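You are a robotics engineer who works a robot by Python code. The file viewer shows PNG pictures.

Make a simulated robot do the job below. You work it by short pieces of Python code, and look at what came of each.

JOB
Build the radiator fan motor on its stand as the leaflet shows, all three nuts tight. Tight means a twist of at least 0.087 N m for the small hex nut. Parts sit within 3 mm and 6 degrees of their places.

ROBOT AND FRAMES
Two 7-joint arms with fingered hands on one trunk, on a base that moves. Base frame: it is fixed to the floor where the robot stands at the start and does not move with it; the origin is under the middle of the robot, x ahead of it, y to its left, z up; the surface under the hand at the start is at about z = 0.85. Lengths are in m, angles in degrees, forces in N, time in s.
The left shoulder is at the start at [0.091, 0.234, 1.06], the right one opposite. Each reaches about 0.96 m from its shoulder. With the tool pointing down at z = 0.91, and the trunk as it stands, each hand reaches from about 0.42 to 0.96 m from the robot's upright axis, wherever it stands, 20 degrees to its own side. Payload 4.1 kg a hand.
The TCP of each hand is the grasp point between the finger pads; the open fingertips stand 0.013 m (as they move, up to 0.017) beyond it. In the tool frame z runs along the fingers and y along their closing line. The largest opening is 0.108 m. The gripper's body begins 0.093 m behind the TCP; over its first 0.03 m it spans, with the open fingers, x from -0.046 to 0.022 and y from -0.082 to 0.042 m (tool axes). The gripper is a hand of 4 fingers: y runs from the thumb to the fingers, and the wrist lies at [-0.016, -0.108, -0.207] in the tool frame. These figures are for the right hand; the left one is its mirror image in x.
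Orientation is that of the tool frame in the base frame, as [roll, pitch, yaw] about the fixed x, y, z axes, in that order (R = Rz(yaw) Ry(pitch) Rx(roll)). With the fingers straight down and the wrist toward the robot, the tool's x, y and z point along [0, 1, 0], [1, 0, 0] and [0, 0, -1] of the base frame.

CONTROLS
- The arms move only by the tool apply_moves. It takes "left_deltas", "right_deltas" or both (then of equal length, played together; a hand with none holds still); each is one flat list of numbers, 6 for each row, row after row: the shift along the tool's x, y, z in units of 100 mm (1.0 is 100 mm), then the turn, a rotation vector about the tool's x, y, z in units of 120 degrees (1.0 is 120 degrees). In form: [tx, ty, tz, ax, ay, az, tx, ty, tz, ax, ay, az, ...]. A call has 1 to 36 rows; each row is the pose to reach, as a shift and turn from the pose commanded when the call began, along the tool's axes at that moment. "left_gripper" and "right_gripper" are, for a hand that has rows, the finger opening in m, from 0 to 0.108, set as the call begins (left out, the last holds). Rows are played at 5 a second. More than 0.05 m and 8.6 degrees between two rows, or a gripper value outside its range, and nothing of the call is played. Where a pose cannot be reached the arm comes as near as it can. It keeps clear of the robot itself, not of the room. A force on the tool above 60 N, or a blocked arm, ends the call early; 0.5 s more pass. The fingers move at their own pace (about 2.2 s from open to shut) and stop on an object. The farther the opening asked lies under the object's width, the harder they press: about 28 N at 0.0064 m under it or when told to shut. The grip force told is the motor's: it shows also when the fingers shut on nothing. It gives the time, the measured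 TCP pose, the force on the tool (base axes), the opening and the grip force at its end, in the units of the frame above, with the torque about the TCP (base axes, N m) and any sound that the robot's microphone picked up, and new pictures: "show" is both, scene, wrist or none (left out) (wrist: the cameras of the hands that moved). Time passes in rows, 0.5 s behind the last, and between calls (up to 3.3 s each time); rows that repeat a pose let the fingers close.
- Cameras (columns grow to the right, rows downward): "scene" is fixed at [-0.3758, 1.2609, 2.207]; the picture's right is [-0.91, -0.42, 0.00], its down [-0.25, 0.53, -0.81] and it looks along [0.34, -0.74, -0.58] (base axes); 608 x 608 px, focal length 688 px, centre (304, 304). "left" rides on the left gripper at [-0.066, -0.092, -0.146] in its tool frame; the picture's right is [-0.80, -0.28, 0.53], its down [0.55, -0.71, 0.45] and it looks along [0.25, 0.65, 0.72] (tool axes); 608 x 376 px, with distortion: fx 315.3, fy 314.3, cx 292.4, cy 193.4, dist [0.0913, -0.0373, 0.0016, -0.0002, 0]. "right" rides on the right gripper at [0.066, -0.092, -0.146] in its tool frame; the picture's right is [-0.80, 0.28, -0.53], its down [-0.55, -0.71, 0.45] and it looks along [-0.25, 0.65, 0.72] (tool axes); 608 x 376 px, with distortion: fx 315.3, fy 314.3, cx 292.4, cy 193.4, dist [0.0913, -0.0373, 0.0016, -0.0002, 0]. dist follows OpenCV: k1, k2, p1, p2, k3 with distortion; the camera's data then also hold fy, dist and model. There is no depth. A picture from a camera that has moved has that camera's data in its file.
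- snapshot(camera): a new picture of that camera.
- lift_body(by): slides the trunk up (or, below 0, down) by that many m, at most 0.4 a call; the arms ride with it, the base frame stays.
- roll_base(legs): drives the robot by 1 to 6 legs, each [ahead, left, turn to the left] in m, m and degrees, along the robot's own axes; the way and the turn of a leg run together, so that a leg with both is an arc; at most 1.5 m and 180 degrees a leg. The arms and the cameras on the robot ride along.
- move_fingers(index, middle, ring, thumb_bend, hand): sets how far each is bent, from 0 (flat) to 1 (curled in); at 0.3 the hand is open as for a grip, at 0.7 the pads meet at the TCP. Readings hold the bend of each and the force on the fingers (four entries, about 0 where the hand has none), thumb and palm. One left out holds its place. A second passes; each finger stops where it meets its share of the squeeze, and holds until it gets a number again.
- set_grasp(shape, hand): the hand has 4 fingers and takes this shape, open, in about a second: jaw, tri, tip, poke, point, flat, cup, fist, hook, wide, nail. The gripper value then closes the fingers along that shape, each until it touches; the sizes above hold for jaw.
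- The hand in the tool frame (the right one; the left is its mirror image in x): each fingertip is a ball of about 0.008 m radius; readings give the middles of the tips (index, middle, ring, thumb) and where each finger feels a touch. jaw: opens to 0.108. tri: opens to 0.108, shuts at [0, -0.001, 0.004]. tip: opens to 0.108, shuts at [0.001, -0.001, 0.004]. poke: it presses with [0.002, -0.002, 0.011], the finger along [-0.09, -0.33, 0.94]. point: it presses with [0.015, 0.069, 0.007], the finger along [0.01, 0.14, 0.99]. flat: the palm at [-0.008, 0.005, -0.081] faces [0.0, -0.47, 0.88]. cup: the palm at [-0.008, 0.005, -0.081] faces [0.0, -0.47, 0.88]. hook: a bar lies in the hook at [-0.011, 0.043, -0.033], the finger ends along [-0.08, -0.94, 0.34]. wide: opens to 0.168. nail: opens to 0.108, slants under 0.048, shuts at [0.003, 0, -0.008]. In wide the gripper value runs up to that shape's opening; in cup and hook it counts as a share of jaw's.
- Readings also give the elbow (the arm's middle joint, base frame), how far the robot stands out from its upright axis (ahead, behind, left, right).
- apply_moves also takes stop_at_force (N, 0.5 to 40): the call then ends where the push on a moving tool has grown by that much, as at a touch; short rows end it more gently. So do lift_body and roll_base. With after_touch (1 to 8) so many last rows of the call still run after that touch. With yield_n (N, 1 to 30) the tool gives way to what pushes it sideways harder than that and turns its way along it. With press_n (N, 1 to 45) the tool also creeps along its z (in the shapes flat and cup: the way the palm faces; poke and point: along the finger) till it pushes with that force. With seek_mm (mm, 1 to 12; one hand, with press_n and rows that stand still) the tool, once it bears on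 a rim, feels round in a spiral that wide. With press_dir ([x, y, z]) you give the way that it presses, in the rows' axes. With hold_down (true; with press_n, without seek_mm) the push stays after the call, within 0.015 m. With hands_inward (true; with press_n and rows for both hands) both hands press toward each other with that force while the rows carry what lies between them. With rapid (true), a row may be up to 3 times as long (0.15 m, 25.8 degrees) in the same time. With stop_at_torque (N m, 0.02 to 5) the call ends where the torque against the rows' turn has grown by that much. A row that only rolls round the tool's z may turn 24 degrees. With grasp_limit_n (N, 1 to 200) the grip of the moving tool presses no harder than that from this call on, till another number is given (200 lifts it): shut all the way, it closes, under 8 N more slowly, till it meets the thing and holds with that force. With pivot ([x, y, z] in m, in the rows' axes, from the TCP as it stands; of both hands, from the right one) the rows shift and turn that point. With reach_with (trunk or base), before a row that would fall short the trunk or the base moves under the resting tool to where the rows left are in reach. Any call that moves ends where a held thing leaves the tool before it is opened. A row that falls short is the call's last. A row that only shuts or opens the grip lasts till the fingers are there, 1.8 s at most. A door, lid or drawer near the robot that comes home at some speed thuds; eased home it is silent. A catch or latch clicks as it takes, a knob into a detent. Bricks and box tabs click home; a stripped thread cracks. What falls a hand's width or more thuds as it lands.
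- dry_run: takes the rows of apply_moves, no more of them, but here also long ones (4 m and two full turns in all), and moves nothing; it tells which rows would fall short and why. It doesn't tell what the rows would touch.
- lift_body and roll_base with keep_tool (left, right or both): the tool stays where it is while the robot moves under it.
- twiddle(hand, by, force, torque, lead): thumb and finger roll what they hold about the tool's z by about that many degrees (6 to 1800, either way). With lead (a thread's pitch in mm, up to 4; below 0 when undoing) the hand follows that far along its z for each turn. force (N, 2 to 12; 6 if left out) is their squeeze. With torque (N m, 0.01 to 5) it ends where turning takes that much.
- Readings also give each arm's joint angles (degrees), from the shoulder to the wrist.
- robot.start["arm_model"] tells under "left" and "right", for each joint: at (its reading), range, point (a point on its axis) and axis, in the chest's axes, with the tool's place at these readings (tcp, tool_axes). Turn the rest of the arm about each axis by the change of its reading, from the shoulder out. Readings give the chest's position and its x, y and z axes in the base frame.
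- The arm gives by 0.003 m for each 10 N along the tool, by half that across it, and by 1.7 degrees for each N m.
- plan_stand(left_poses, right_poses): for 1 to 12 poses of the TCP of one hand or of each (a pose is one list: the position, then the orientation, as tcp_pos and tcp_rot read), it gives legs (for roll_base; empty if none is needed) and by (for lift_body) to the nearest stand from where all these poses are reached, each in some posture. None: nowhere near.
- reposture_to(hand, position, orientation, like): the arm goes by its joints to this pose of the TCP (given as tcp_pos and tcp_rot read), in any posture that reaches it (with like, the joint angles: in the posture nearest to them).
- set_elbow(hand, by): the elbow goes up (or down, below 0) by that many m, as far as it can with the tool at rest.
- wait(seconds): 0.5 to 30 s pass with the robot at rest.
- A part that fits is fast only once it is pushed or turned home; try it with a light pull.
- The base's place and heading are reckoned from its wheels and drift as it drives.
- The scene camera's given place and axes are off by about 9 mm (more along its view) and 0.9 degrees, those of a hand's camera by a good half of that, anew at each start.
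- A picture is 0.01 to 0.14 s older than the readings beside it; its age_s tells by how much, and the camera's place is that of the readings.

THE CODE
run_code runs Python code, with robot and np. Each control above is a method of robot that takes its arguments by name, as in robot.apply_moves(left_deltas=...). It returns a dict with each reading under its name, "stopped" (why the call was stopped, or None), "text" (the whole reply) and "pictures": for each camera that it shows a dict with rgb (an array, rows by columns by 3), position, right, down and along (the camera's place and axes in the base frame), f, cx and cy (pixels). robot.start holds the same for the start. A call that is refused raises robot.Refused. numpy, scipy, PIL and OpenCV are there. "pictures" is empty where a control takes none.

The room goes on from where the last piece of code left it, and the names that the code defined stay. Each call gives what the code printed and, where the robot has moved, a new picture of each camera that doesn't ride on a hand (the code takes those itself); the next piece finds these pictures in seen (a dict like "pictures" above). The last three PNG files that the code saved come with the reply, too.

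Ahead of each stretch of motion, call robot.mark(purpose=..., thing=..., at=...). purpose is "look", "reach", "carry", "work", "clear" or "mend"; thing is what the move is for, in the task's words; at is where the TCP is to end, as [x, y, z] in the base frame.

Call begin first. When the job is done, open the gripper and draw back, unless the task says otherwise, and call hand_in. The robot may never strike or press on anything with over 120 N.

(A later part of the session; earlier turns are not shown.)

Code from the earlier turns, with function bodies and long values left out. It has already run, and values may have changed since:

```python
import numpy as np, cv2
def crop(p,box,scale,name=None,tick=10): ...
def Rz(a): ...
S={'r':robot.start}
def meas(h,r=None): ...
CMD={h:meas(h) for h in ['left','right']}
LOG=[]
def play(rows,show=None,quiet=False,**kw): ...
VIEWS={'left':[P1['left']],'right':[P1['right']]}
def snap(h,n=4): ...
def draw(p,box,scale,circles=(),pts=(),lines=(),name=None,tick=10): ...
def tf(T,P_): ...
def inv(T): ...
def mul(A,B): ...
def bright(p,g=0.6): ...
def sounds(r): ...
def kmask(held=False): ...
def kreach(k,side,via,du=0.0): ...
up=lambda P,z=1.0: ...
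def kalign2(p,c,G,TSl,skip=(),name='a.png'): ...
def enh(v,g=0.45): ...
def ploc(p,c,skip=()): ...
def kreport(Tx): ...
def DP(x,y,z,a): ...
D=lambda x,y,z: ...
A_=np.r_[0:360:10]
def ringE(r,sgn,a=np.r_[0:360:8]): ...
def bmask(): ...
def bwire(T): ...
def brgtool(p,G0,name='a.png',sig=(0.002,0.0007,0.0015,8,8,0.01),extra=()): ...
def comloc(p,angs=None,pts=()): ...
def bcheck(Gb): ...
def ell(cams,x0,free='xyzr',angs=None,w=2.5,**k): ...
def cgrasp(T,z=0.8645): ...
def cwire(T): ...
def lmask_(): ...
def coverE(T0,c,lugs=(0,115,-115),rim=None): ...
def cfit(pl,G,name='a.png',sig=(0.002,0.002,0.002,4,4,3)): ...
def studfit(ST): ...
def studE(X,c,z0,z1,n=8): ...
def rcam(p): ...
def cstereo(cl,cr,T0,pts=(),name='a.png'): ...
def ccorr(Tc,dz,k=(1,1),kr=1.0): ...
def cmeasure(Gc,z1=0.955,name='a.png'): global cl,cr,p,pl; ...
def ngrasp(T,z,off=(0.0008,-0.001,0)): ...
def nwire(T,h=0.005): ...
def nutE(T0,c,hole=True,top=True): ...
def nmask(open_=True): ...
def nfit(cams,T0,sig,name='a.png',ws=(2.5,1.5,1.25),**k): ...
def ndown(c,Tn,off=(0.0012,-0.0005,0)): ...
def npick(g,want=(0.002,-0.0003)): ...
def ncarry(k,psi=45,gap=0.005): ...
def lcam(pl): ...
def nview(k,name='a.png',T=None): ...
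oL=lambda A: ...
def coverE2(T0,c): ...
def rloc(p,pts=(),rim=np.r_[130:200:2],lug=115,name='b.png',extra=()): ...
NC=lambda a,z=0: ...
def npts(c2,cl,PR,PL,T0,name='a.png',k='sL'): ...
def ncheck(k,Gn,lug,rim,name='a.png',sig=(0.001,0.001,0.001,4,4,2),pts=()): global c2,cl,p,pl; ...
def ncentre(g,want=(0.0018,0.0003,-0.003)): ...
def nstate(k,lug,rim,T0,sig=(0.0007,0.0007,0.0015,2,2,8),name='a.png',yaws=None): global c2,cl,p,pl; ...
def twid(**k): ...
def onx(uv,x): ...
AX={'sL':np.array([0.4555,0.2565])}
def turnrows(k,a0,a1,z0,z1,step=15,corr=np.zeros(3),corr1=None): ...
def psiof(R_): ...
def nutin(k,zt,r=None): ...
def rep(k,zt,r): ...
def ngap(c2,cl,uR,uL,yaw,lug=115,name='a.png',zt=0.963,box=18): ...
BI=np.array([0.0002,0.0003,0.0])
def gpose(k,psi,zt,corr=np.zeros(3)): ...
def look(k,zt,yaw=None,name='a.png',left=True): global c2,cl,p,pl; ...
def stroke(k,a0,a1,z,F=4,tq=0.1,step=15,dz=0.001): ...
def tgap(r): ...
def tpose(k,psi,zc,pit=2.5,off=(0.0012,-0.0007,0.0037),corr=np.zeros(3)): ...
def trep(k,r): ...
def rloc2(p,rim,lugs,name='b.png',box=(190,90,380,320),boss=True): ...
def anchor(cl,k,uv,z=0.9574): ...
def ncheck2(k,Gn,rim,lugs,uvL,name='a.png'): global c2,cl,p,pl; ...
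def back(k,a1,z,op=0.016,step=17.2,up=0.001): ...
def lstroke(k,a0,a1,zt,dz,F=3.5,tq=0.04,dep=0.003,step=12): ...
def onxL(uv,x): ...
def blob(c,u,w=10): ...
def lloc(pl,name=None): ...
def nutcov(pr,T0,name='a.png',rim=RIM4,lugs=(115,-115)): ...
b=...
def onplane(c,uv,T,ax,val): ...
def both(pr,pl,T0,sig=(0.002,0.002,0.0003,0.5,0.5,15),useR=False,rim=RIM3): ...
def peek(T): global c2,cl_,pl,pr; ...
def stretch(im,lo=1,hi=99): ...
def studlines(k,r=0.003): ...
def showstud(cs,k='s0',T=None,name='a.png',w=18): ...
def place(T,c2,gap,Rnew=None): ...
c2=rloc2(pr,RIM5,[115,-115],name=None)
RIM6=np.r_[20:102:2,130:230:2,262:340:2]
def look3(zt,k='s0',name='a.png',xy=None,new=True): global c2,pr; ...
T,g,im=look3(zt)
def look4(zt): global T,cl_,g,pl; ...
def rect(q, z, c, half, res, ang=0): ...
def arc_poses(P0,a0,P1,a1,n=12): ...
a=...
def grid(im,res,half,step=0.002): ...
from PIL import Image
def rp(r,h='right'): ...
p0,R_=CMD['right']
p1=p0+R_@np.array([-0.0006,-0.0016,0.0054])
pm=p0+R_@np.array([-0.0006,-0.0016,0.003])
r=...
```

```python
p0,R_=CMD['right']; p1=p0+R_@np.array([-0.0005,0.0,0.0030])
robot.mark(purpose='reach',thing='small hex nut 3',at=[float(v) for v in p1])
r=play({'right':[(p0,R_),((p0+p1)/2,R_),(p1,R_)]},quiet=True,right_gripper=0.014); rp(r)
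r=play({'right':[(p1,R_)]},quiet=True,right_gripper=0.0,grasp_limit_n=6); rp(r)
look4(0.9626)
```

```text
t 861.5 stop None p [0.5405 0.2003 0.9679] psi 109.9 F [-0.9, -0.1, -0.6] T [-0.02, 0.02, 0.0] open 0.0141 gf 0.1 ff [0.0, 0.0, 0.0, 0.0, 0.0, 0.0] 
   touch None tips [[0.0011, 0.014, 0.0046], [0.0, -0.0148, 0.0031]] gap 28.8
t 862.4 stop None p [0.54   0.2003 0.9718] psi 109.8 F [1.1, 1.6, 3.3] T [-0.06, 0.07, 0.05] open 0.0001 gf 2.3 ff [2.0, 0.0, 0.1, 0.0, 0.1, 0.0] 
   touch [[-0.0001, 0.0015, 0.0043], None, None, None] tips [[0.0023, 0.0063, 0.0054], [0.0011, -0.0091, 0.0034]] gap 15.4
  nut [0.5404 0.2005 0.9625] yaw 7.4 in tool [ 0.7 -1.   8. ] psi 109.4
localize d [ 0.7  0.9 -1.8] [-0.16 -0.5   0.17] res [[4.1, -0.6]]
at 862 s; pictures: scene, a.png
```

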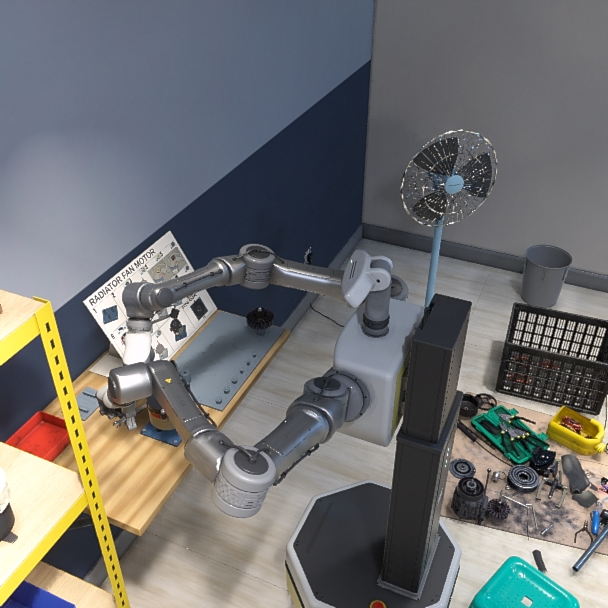

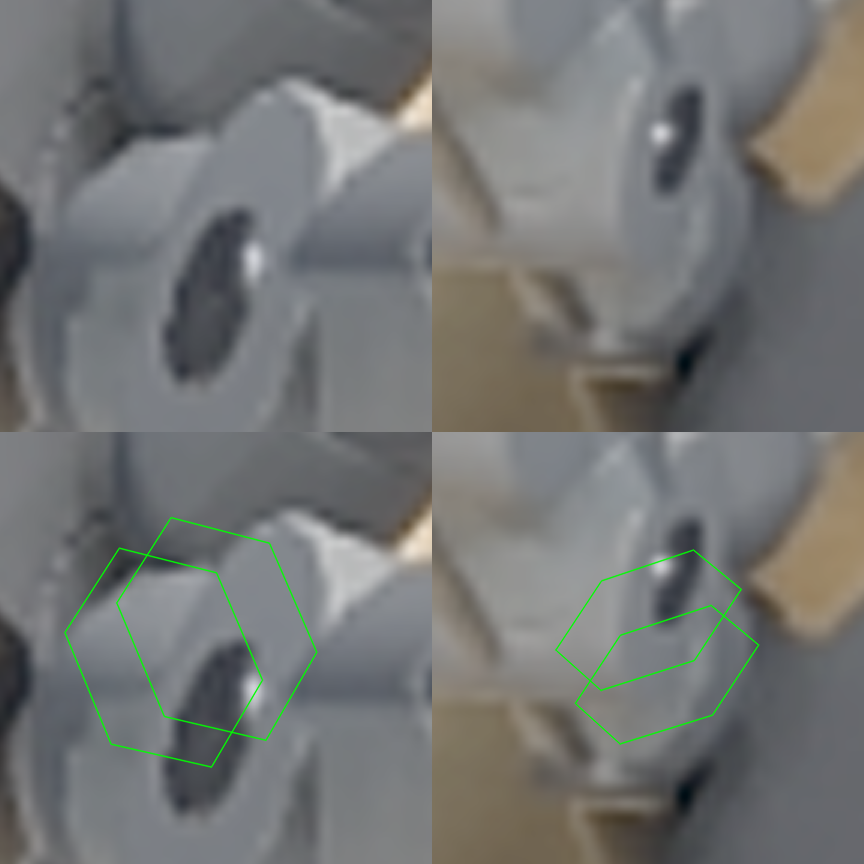

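```python
print(LOG[-1]['text'])
s=robot.snapshot(camera='right'); print([k for k in s]); print(s['text'])
```

```text
time_s: 862.4
left_tcp_pos: [0.4843, 0.362, 1.0119]
left_tcp_rot: [-180.0, 0.4, 66.7]
left_force: [0.1, 1.2, -1.1]
left_mean force: [0.38, 0.08, -0.22]
left_wrist_torque: [-0.03, -0.03, -0.01]
left_opening: 0.0192
left_gripper_force: 0.0
left_shape: nail
left_bend: [0.71, 0.93, 0.95, 0.28]
left_finger forces: [0.1, 0.1, 0.0, 0.0, 0.0, 0.0]
left_fingertips: [[-0.0018, 0.0184, -0.0073], [0.0103, -0.004, -0.051], [0.0267, -0.0076, -0.0603], [0.0006, -0.0178, -0.0083]]
left_joint angles: [90.7, 109.8, -76.3, 124.0, 105.1, -56.1, 13.1]
left_elbow: [0.0618, 0.525, 1.1866]
right_tcp_pos: [0.54, 0.2003, 0.9718]
right_tcp_rot: [179.9, 0.1, -160.2]
right_force: [1.1, 1.6, 3.3]
right_mean force: [1.36, 0.31, 3.67]
right_wrist_torque: [-0.06, 0.07, 0.05]
right_opening: 0.0001
right_gripper_force: 2.3
right_shape: tip
right_bend: [0.69, 0.93, 0.95, 0.71]
right_finger forces: [2.0, 0.0, 0.1, 0.0, 0.1, 0.0]
right_fingertips: [[0.0023, 0.0063, 0.0054], [-0.0092, -0.0037, -0.0499], [-0.0277, -0.0067, -0.061], [0.0011, -0.0091, 0.0034]]
right_touch: [[-0.0001, 0.0015, 0.0043], -, -, -]
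right_joint angles: [104.6, 8.8, -66.3, 60.6, 119.8, -68.8, -38.2]
right_elbow: [0.4121, -0.1952, 1.1474]
right joints allow a turn about the tool's z of: [90.0, -20.0]
trunk travel left (down, up): [-0.552, 0.388]
robot x, y, heading: [-0.0406, -0.0697, 0.1]
stands out: [0.685, 0.289, 0.682, 0.311]
chest position: [-0.0387, -0.0688, 1.0453]
chest axes: [[1.0, -0.0008, -0.003], [0.0008, 1.0, -0.0025], [0.003, 0.0025, 1.0]]
['stopped', 'text', 'taken', 'pictures']
taken
at 862 s; pictures: none, as the robot has not moved
```

```python
r=robot.wait(seconds=0.5); S['r']=r; LOG.append(r); rp(r); print(r.get('right_mean force'), r['right_bend'], CMD['right'][0])
pr=snap('right',8); pl=snap('left',8)
Image.fromarray(np.hstack([crop(pr,(250,210,340,310),8,None),crop(pl,(370,20,460,120),8,None)])).save('a.png')
```

```text
t 862.9 stop None p [0.5381 0.2    0.9684] psi 109.9 F [-1.1, -0.5, 2.8] T [-0.09, -0.14, -0.02] open 0.0001 gf 5.4 ff [0.1, 0.0, 0.0, 0.0, 0.0, 0.0] 
   touch None tips [[0.0022, 0.0029, 0.0036], [0.0009, -0.0072, 0.0029]] gap 10.1
[-0.4, -0.41, 7.3] [0.71, 0.95, 0.97, 0.7] [0.54183752 0.19925298 0.9681    ]
at 864 s; pictures: scene, a.png
```

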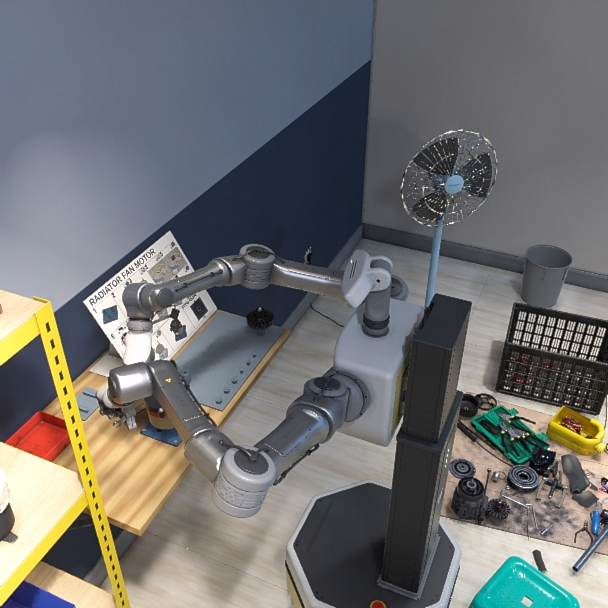

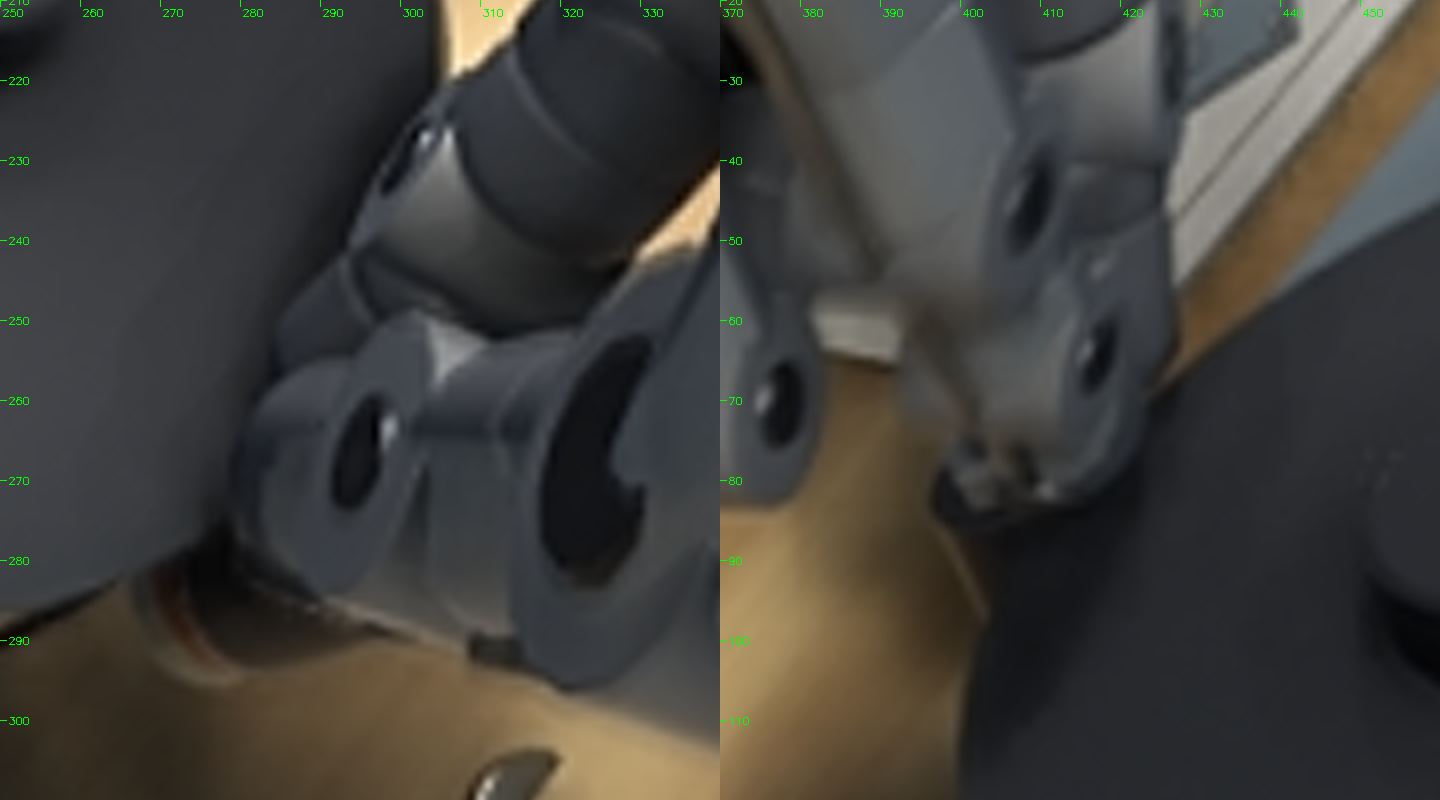

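```python
s=robot.snapshot(camera='right')['pictures']['right']; 
print({k:v for k,v in s.items() if k!='rgb'}); print({k:v for k,v in pr.items() if k in('position','right','down','along')})
pr2=snap('right',8); pl2=snap('left',8)
Image.fromarray(np.hstack([crop(bright(pr2,0.6),(250,210,340,310),8,None),crop(bright(pl2,0.6),(370,20,460,120),8,None)])).save('a.png')
for i in list(range(196,228)):
    r=LOG[i]; h='right'; tp=r[h+'_fingertips']
    print(i,r['time_s'],r[h+'_shape'],r[h+'_tcp_pos'],'%.0f'%psiof(meas(h,r)[1]),'F',r[h+'_force'],'T',r[h+'_wrist_torque'],'op',r[h+'_opening'],'gf',r[h+'_gripper_force'],'gap %.1f'%tgap(r),[r[h+'_finger forces'][j] for j in (0,4)],[r.get(h+'_touch',[None]*4)[j] for j in (0,3)],r['stopped'])
```

```text
{'position': array([0.5093, 0.091 , 1.1148]), 'right': array([0.6548, 0.5371, 0.5318]), 'down': array([ 0.7558, -0.4776, -0.4481]), 'along': array([ 0.0133,  0.6954, -0.7186]), 'f': 315.3, 'cx': 292.4, 'cy': 193.4, 'fy': 314.3, 'dist': array([ 0.0913, -0.0373,  0.0016, -0.0002,  0.    ]), 'model': 'radial', 'age_s': 0.042}
{'position': array([0.5093, 0.091 , 1.115 ]), 'right': array([0.6549, 0.5366, 0.5322]), 'down': array([ 0.7557, -0.4772, -0.4486]), 'along': array([ 0.0133,  0.696 , -0.718 ])}
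196 476.3 nail [0.4583, 0.2568, 0.9834] 105 F [0.0, 0.8, 0.2] T [0.0, 0.03, -0.01] op 0.0165 gf 0.1 gap 33.9 [0.0, 0.1] [None, None] None
197 477.2 tip [0.4584, 0.2566, 0.9832] 105 F [-0.6, -0.5, 0.1] T [-0.02, -0.03, 0.04] op 0.1011 gf 0.1 gap 120.8 [0.1, 0.1] [None, None] None
198 481.5 tip [0.4576, 0.2552, 0.9767] 105 F [0.0, -0.7, 0.0] T [-0.01, 0.01, 0.01] op 0.0183 gf 0.1 gap 36.0 [0.0, 0.1] [None, None] None
199 482.6 tip [0.4544, 0.2555, 0.971] 105 F [-0.4, -0.7, 4.1] T [-0.13, 0.01, -0.03] op 0.0182 gf 0.1 gap 34.5 [0.1, 0.3] [None, [0.0029, -0.0201, 0.0133]] None
200 486.1 tip [0.4569, 0.2561, 0.9722] -15 F [-0.8, 0.0, 6.0] T [0.01, -0.02, 0.0] op 0.001 gf 4.3 gap 8.4 [3.8, 5.3] [[0.0012, 0.0025, 0.0083], [0.0008, -0.0062, 0.0095]] None
201 490.1 tip [0.4529, 0.2562, 0.9715] 105 F [0.0, -0.1, -0.2] T [0.02, 0.0, 0.01] op 0.018 gf 0.0 gap 33.0 [0.0, 0.1] [None, None] None
202 492.2 tip [0.4563, 0.255, 0.9696] 47 F [-5.1, -3.1, 22.7] T [-0.11, 0.55, -0.19] op 0.0135 gf 0.0 gap 30.3 [0.0, 0.1] [None, None] None
203 495.8 tip [0.4581, 0.257, 0.9868] 69 F [-0.6, -0.8, 0.2] T [0.0, 0.02, 0.01] op 0.014 gf 0.0 gap 30.3 [0.0, 0.0] [None, None] None
204 496.6 nail [0.458, 0.2569, 0.9868] 69 F [0.0, -0.1, 0.3] T [0.0, 0.01, 0.01] op 0.1043 gf 0.1 gap 117.8 [0.1, 0.0] [None, None] None
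205 499.4 nail [0.4571, 0.2556, 0.9613] 105 F [-0.1, 0.1, 0.3] T [0.03, 0.01, -0.02] op 0.0167 gf 0.0 gap 33.5 [0.1, 0.0] [None, None] None
206 500.9 nail [0.457, 0.2556, 0.9622] 105 F [-0.4, 1.9, 1.4] T [0.04, -0.02, 0.0] op 0.0028 gf 4.0 gap 20.5 [4.4, 3.0] [[0.0022, 0.0063, -0.0011], [0.0036, -0.0054, -0.0012]] None
207 503.5 nail [0.4547, 0.2545, 0.9626] -15 F [1.7, -1.7, 7.4] T [0.06, -0.03, 0.02] op 0.0014 gf 6.1 gap 13.4 [9.0, 5.6] [[0.0034, 0.0019, -0.0021], [0.0027, -0.004, -0.0024]] None
208 507.8 nail [0.4567, 0.2551, 0.9601] 105 F [-0.1, -0.2, 0.7] T [0.02, 0.01, -0.02] op 0.0168 gf 0.1 gap 30.9 [0.0, 0.0] [None, None] None
209 509.1 nail [0.4583, 0.2558, 0.9608] 105 F [1.3, -0.4, 4.9] T [0.04, 0.04, 0.03] op 0.0003 gf 9.4 gap 15.3 [8.5, 6.6] [[0.0022, 0.0042, -0.0002], [0.0053, -0.0038, -0.0014]] None
210 510.6 nail [0.4568, 0.255, 0.9594] 75 F [0.6, -1.1, 4.5] T [0.01, 0.01, 0.02] op 0.0002 gf 9.6 gap 14.7 [11.8, 10.7] [[0.0024, 0.0039, -0.0014], [0.0032, -0.006, -0.0015]] None
211 512.1 nail [0.4563, 0.2548, 0.9591] 45 F [-1.0, -2.8, 5.7] T [0.01, -0.03, -0.02] op 0.0002 gf 9.8 gap 14.4 [7.4, 11.3] [[0.0015, 0.0029, -0.0013], [0.0035, -0.0048, -0.0008]] None
212 514.8 nail [0.4553, 0.2552, 0.959] -15 F [-1.2, -2.6, 6.8] T [0.02, 0.01, 0.02] op 0.0002 gf 9.8 gap 12.6 [7.6, 10.4] [[0.0013, 0.0014, -0.0014], [0.0013, -0.004, -0.0023]] None
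213 518.7 nail [0.4554, 0.2549, 0.9594] 105 F [-0.8, 0.6, 1.0] T [-0.02, 0.02, 0.0] op 0.0166 gf 0.1 gap 30.8 [0.0, 0.1] [None, None] None
214 520.2 nail [0.4561, 0.2561, 0.9594] 97 F [0.1, -0.2, 1.8] T [0.04, 0.0, 0.01] op 0.0045 gf 3.3 gap 19.9 [2.3, 2.6] [[0.0021, 0.0061, -0.0025], [0.0017, -0.0036, -0.0029]] None
215 522.5 nail [0.4557, 0.2563, 0.9594] 37 F [0.7, -0.3, 2.2] T [0.01, -0.04, 0.03] op 0.0044 gf 3.1 gap 18.0 [2.4, 3.4] [[0.0012, 0.0057, -0.0014], [0.0027, -0.0056, -0.0026]] None
216 524.7 nail [0.4544, 0.2556, 0.9608] -10 F [-2.9, -1.0, 2.5] T [0.01, 0.01, 0.01] op 0.004 gf 3.2 gap 19.1 [1.8, 4.1] [[0.0007, 0.0053, -0.0008], [0.0028, -0.0061, -0.0022]] None
217 528.0 nail [0.4562, 0.2568, 0.9584] 105 F [0.1, -0.2, 0.4] T [0.03, -0.03, 0.01] op 0.0166 gf 0.2 gap 31.4 [0.1, 0.0] [None, None] None
218 531.9 nail [0.4552, 0.2531, 0.9609] 5 F [-0.7, -1.0, 2.4] T [0.0, 0.04, 0.03] op 0.0027 gf 2.6 gap 20.2 [3.2, 4.3] [[0.0017, 0.0052, 0.0], [0.002, -0.007, -0.0004]] None
219 535.0 nail [0.4562, 0.2559, 0.959] 105 F [-0.7, -0.4, -0.1] T [-0.01, 0.0, 0.02] op 0.0181 gf 0.0 gap 32.9 [0.0, 0.0] [None, None] None
220 536.5 nail [0.4563, 0.2561, 0.9888] 77 F [0.0, -0.9, 0.2] T [-0.01, 0.0, 0.05] op 0.0181 gf 0.2 gap 32.9 [0.0, 0.0] [None, None] None
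221 537.4 tip [0.4565, 0.2563, 0.9883] 77 F [-0.2, 0.0, -0.2] T [-0.03, 0.03, -0.04] op 0.1034 gf 0.1 gap 119.1 [0.0, 0.1] [None, None] None
222 539.9 tip [0.4563, 0.2553, 0.9718] 34 F [0.4, 0.5, 0.0] T [-0.01, 0.0, -0.02] op 0.0182 gf 0.0 gap 30.0 [0.1, 0.1] [None, None] None
223 541.0 tip [0.4553, 0.2557, 0.967] 34 F [0.7, -1.0, -0.4] T [0.01, -0.02, -0.01] op 0.0145 gf 0.0 gap 30.7 [0.0, 0.2] [None, None] None
224 542.1 tip [0.4547, 0.2574, 0.9724] 34 F [1.8, 3.2, 14.6] T [0.09, 0.01, -0.01] op 0.0018 gf 5.1 gap 9.7 [16.6, 9.0] [[0.0018, 0.001, 0.0079], [0.0008, -0.0014, 0.0042]] None
225 543.6 tip [0.456, 0.2535, 0.9666] 34 F [-0.6, -0.5, 0.1] T [0.03, -0.03, -0.01] op 0.0072 gf 0.1 gap 35.8 [0.0, 0.3] [None, [-0.0083, -0.0217, 0.0074]] None
226 544.3 tip [0.4559, 0.2559, 0.9705] 34 F [-4.5, 4.1, 19.2] T [0.61, 0.18, 0.06] op 0.005 gf 3.8 gap 15.6 [0.1, 0.1] [None, None] None
227 545.6 tip [0.4573, 0.2553, 0.9922] 39 F [-0.1, 0.4, -0.9] T [-0.01, 0.0, 0.02] op 0.0195 gf 0.0 gap 35.4 [0.0, 0.0] [None, None] None
at 864 s; pictures: a.png
```

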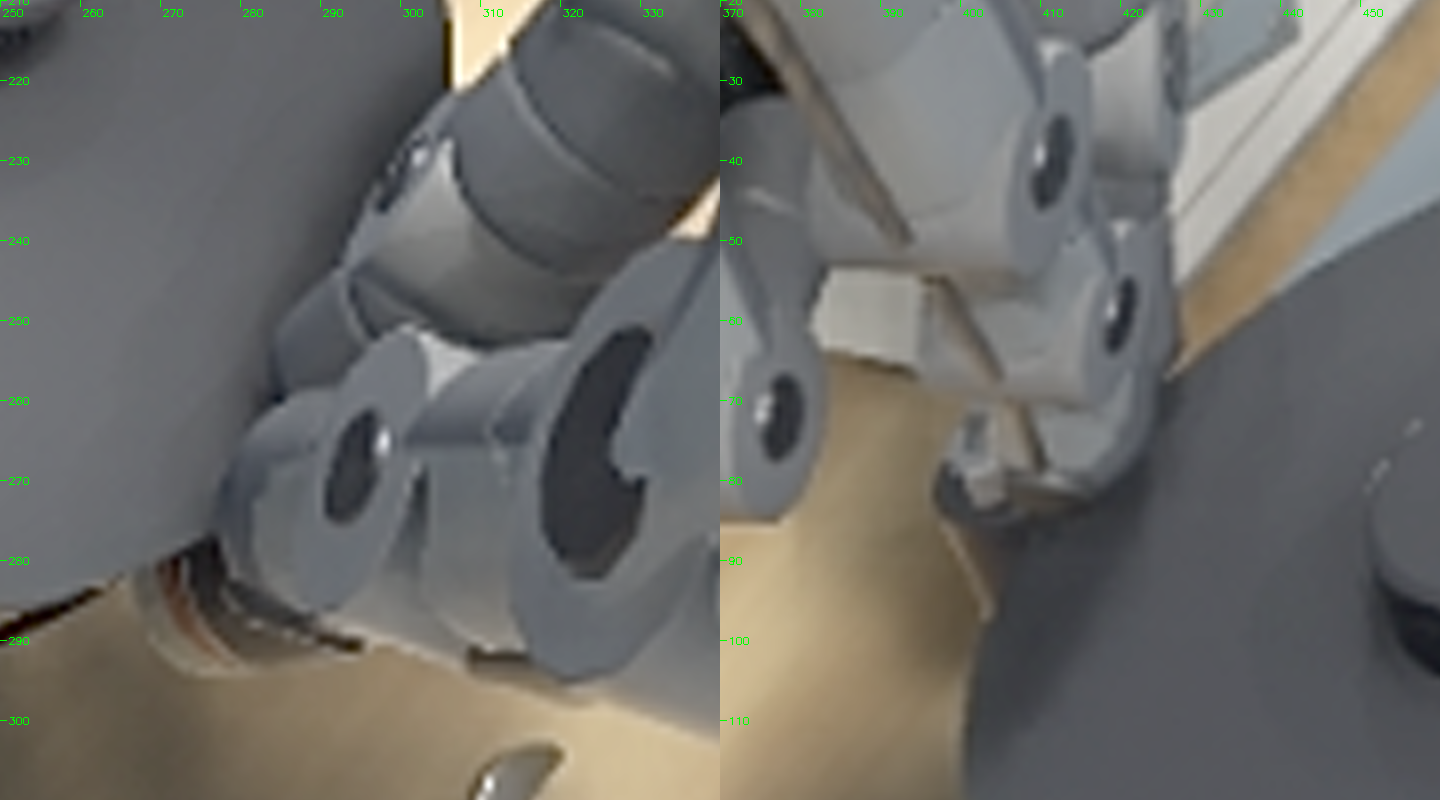

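```python
r=robot.wait(seconds=0.5); S['r']=r; LOG.append(r); rp(r); print(r.get('right_mean force'), r['right_bend'], CMD['right'][0]); print(r['right_fingertips'], r['right_joint angles'], r['chest position'])
pr2=snap('right',8); pl2=snap('left',8)
Image.fromarray(np.hstack([crop(bright(pr2,0.6),(250,200,340,310),8,None),crop(bright(pl2,0.6),(350,0,450,110),8,None)])).save('a.png')
```

```text
t 864.8 stop None p [0.5383 0.1997 0.9681] psi 109.8 F [-3.5, -0.4, 5.5] T [-0.1, -0.11, 0.01] open 0.0001 gf 4.2 ff [0.1, 0.1, 0.0, 0.0, 0.1, 0.0] 
   touch None tips [[0.0012, 0.0006, 0.0034], [0.0008, -0.0079, 0.004]] gap 8.5
[-1.77, -0.01, 2.94] [0.7, 0.94, 0.96, 0.7] [0.54183752 0.19925298 0.9681    ]
[[0.0012, 0.0006, 0.0034], [-0.0094, -0.0043, -0.0524], [-0.0265, -0.0082, -0.061], [0.0008, -0.0079, 0.004]] [104.4, 8.8, -66.5, 60.8, 119.8, -68.8, -38.1] [-0.0387, -0.0688, 1.0452]
at 865 s; pictures: scene, a.png
```

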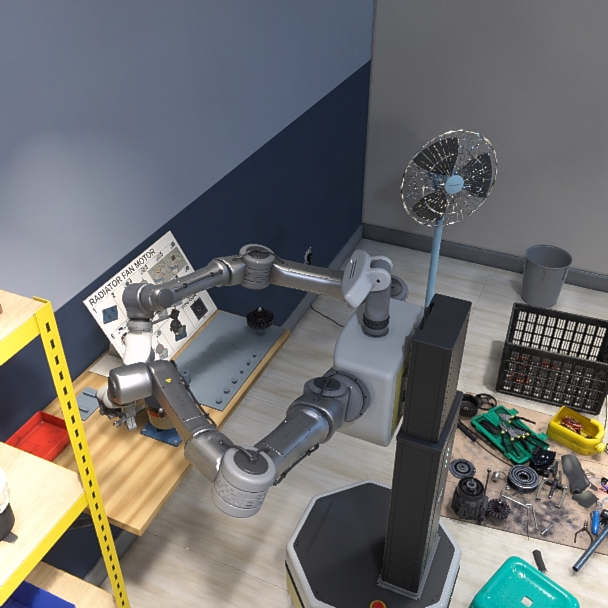

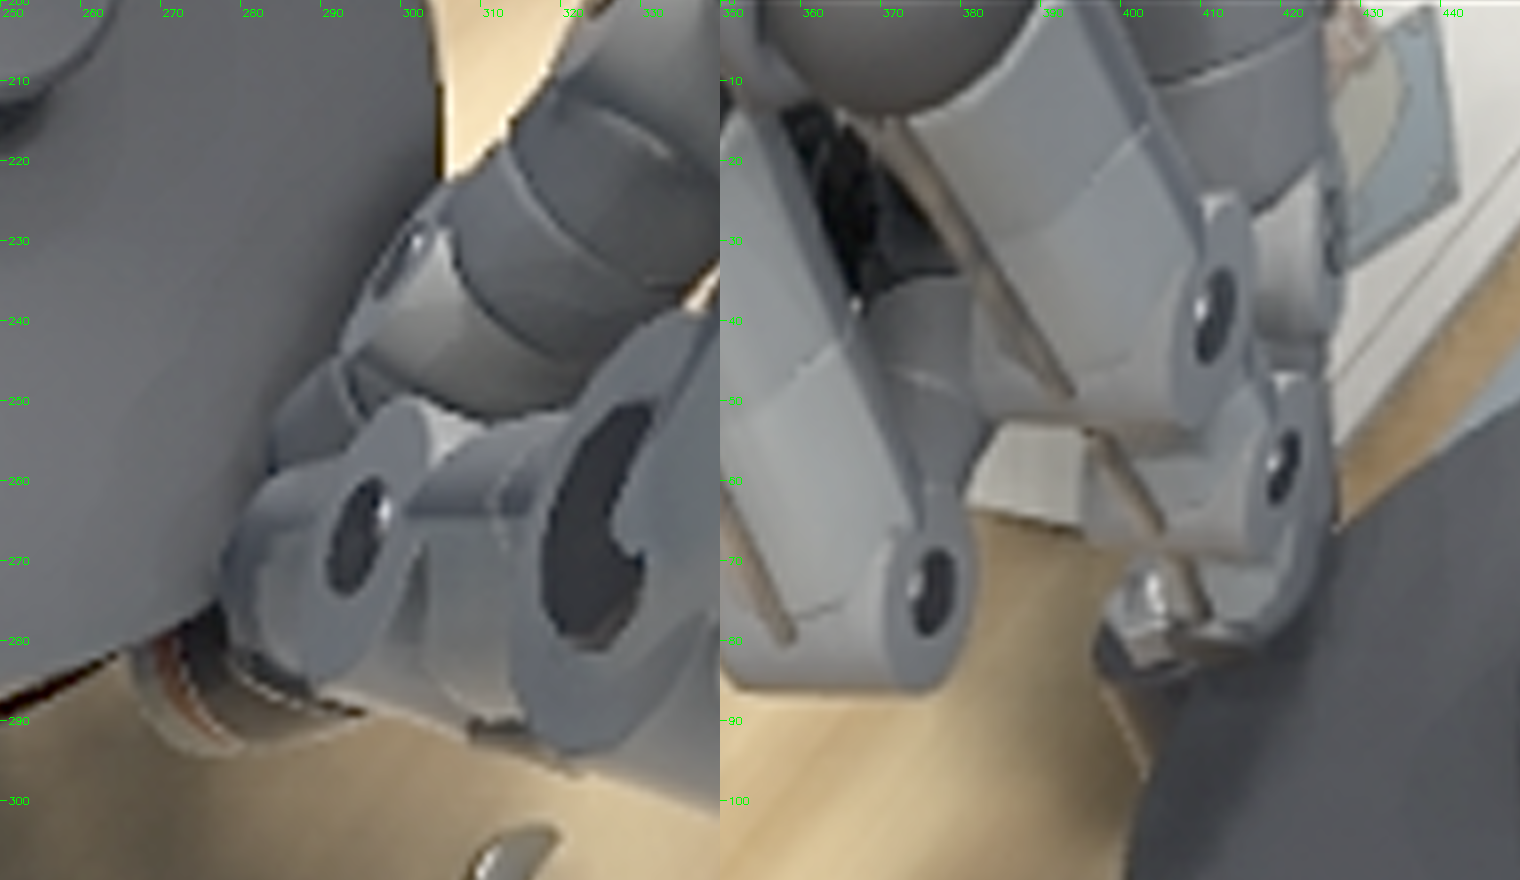

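```python
pr=pr2; pl=pl2
c2=rloc2(pr,RIM6,[115,-115],name=None); cl_=lloc(pl)
Tn=(np.array([0.5404,0.2005,0.9626]),Rz(50))
print('tool vis',c2['T'][0],'nut in tool',(mul(inv(c2['T']),Tn)[0]*1000).round(1))
def sph(c,ctr,R):
    v=ctr-np.array(c['position']); v/=np.linalg.norm(v); a=np.cross(v,[0,0,1.]); a/=np.linalg.norm(a); b=np.cross(v,a); t=np.radians(np.r_[0:361:15])
    return ctr+R*(np.outer(np.cos(t),a)+np.outer(np.sin(t),b))
print(c2.keys())
tips=tf(c2['T'],np.array([S['r']['right_fingertips'][i] for i in (0,3)])); print(tips)
ims=[]
for c,bx in ((c2,(255,225,325,300)),(cl_,(380,30,450,105))):
    ims.append(draw(c,bx,12,lines=nwire(Tn)+studlines('s0')+[sph(c,t,0.008) for t in tips]+[sph(c,t,0.0005) for t in tips],circles=[(0.5404,0.2005,0.9574,0.0077)],tick=10))
Image.fromarray(np.hstack(ims)).save('a.png')
```

```text
localize d [-3.1  2.6 -2.2] [-0.26 -0.43  1.15] res []
localize d [-1.1 -3.7 -6.4] [-0.26 -1.71 -0.27] res [[-0.1, 1.8]]
tool vis [0.53614242 0.20255375 0.96635895] nut in tool [-3.2 -3.4  3.8]
dict_keys(['position', 'right', 'down', 'along', 'f', 'cx', 'cy', 'fy', 'dist', 'model', 'age_s', 'rgb', 'reading', 'cmd', 'hand', 'mask', 'Tfit', 'T'])
[[0.53483722 0.20267221 0.96294685]
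 [0.53825679 0.19487583 0.9624056 ]]
at 865 s; pictures: a.png
```

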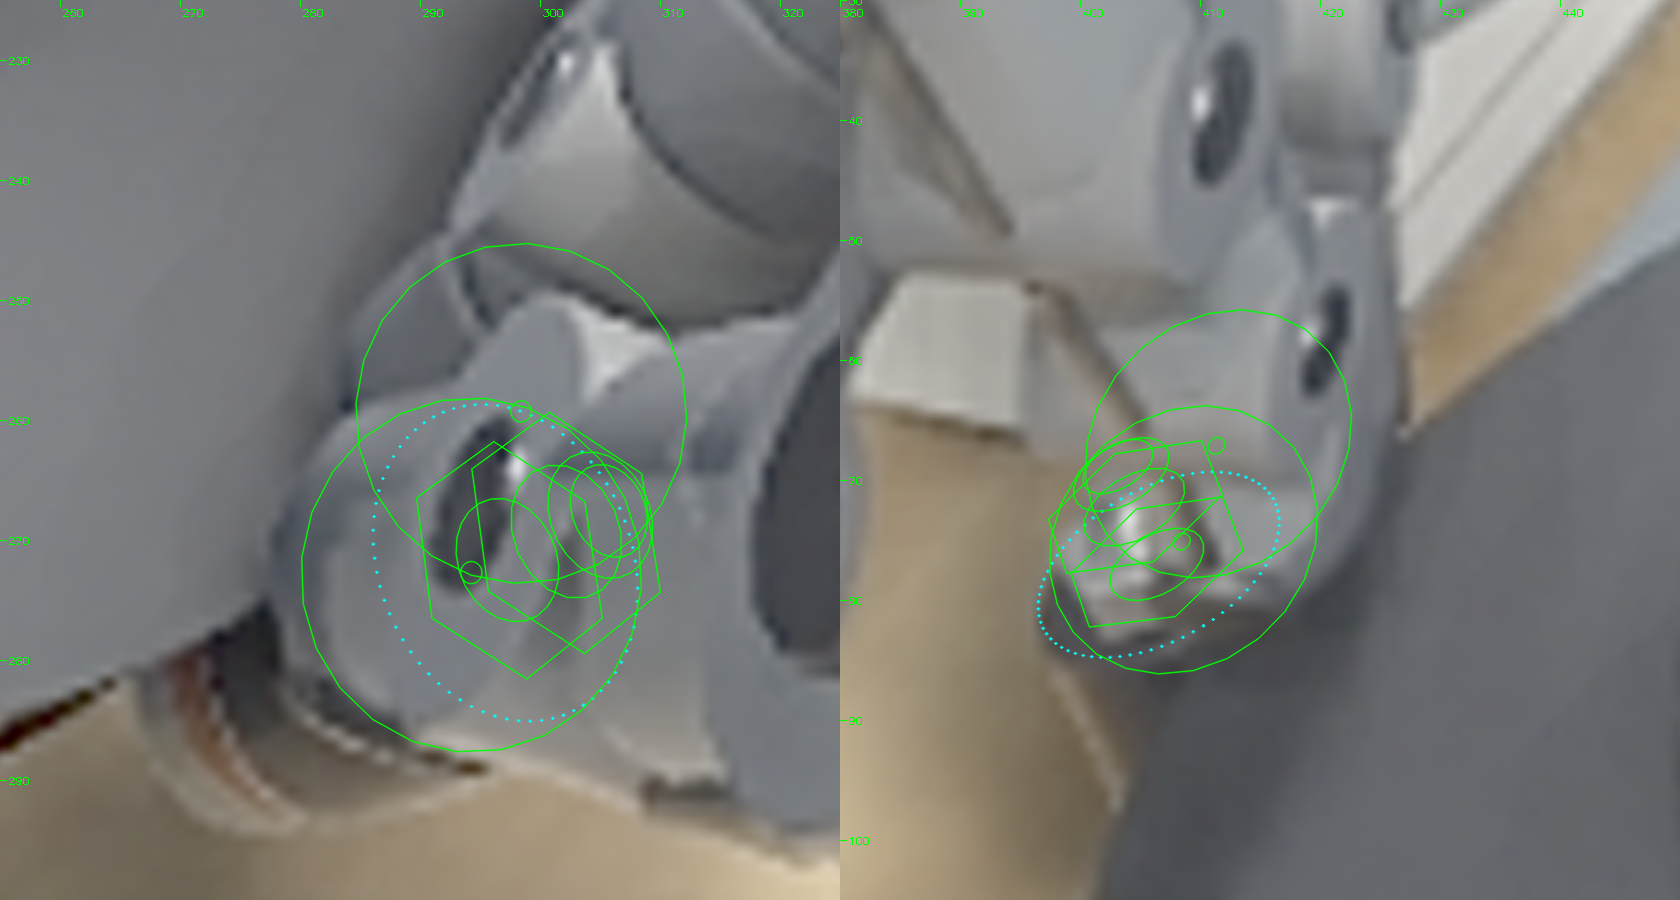

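```python
vs=VIEWS['left'][-8:]
for v in vs: print(v['reading']['time_s'],v['position'])
a=[v for v in VIEWS['left'] if abs(v['reading']['time_s']-857.6)<0.1][-1]; b=VIEWS['left'][-1]
A_=crop(bright(a,0.6),(380,0,608,290),4,None,tick=20); B_=crop(bright(b,0.6),(380,0,608,290),4,None,tick=20)
Image.fromarray(np.hstack([A_,B_])).save('a.png')
g=lambda p:cv2.resize(cv2.cvtColor(np.clip(bright(p,0.6)['rgb'],0,255).astype(np.uint8),cv2.COLOR_RGB2GRAY)[0:290,380:608],None,fx=4,fy=4,interpolation=cv2.INTER_CUBIC)
Image.fromarray(np.dstack([g(a),g(b),g(b)])).save('b.png')
```

```text
857.6 [0.3753 0.3399 1.1581]
857.6 [0.3753 0.3399 1.1581]
857.6 [0.3753 0.3399 1.1581]
859.4 [0.3752 0.3396 1.1583]
862.4 [0.3749 0.34   1.1582]
862.9 [0.3748 0.3401 1.1571]
862.9 [0.375  0.3401 1.1571]
864.8 [0.3749 0.3403 1.157 ]
Traceback (most recent call last):
  File "code432", line 3, in <module>
    a=[v for v in VIEWS['left'] if abs(v['reading']['time_s']-857.6)<0.1][-1]; b=VIEWS['left'][-1]
                                       ~~~~~~~~~~~~^^^^^^^^^^
KeyError: 'time_s'
at 865 s; pictures: none, as the robot has not moved
```

```python
a=VIEWS['left'][-6]; b=VIEWS['left'][-1]
A_=crop(bright(a,0.6),(380,0,608,290),4,None,tick=20); B_=crop(bright(b,0.6),(380,0,608,290),4,None,tick=20)
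Image.fromarray(np.hstack([A_,B_])).save('a.png')
g=lambda p:cv2.resize(cv2.cvtColor(np.clip(bright(p,0.6)['rgb'],0,255).astype(np.uint8),cv2.COLOR_RGB2GRAY)[0:290,380:608],None,fx=4,fy=4,interpolation=cv2.INTER_CUBIC)
Image.fromarray(np.dstack([g(a),g(b),g(b)])).save('b.png')
```

```text
at 865 s; pictures: a.png, b.png
```

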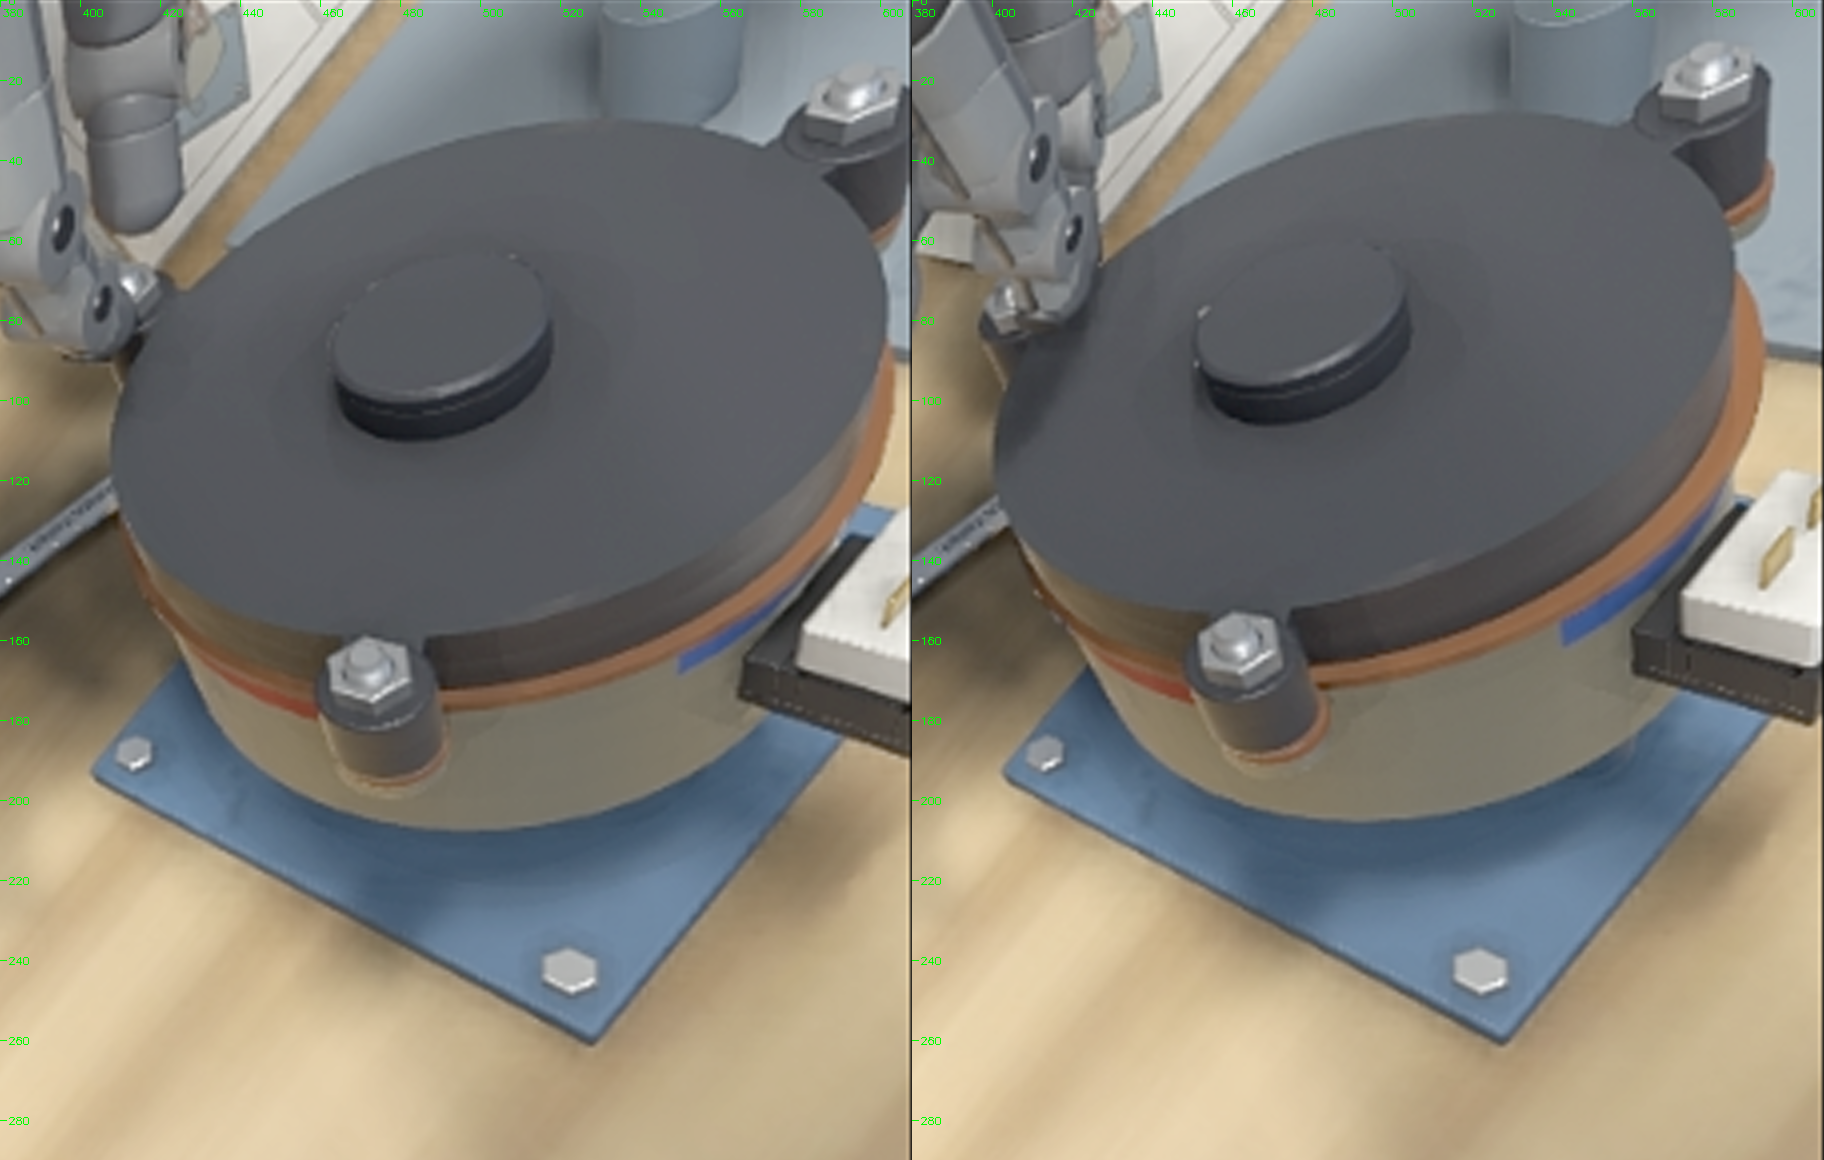

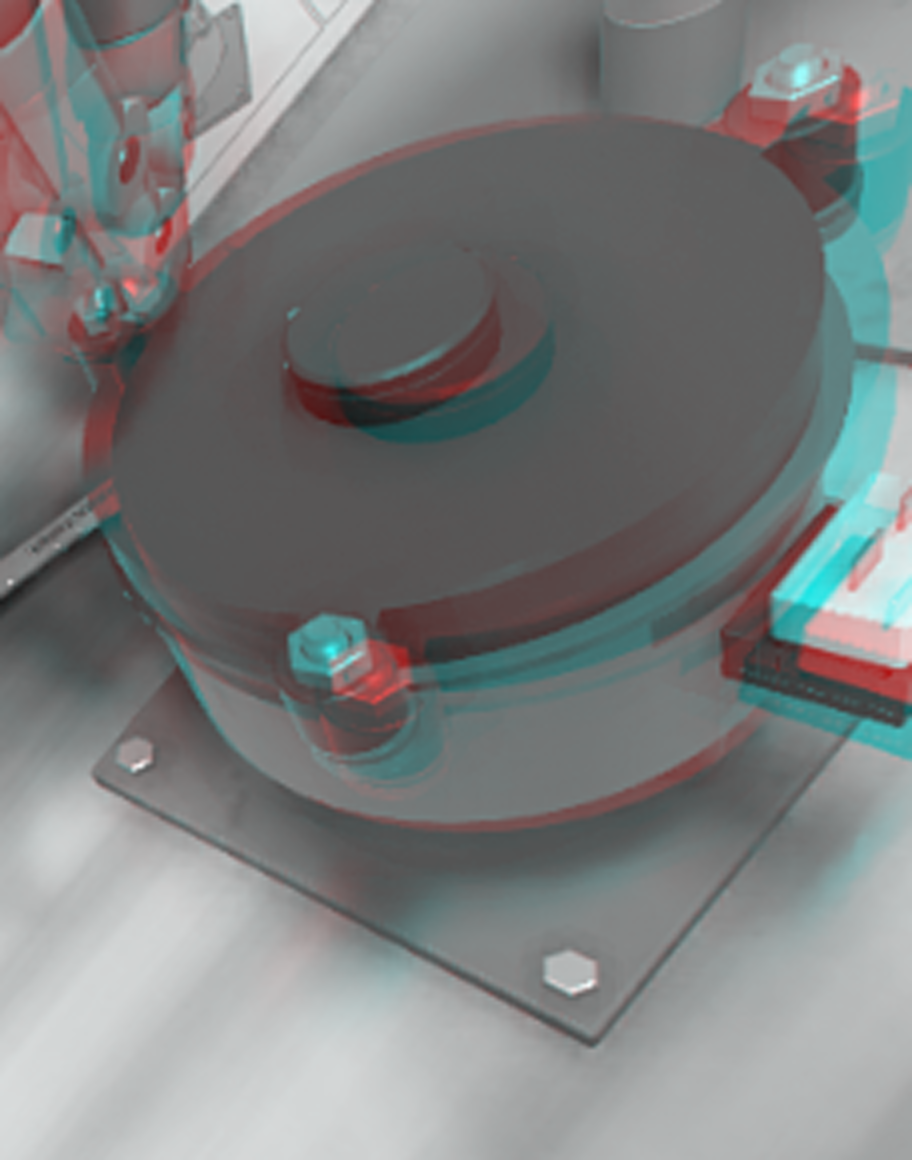

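```python
p0,R_=CMD['right']; pe=np.array([0.5335,0.2005,0.9800])
robot.mark(purpose='mend',thing='radiator fan motor on its stand',at=[float(v) for v in pe])
rows=[(p0+(pe-p0)*np.array([a,a,b]),R_) for a,b in zip([0.2,0.35,0.5,0.62,0.74,0.84,0.92,1,1],[0.04,0.12,0.2,0.3,0.4,0.5,0.62,0.8,1])]
r=play({'right':rows},quiet=True); rp(r)
pl=snap('left',8); pr=snap('right',8); b=pl
A_=crop(bright(a,0.6),(380,0,608,290),4,None,tick=20) if isinstance(a,dict) else None
a=VIEWS['left'][-7]
Image.fromarray(np.dstack([g(a),g(b),g(b)])).save('b.png'); cl_=lloc(pl)
```

```text
t 867.1 stop None p [0.5319 0.2011 0.9798] psi 109.8 F [-0.2, 0.1, 0.8] T [-0.04, 0.01, -0.03] open 0.0001 gf 6.4 ff [0.1, 0.1, 0.0, 0.1, 0.1, 0.0] 
   touch None tips [[0.002, 0.0041, 0.0038], [0.0007, -0.0067, 0.0038]] gap 10.8
localize d [-0.7  0.3 -1. ] [-0.23 -0.28  0.12] res [[0.1, -0.9]]
at 867 s; pictures: scene, b.png
```

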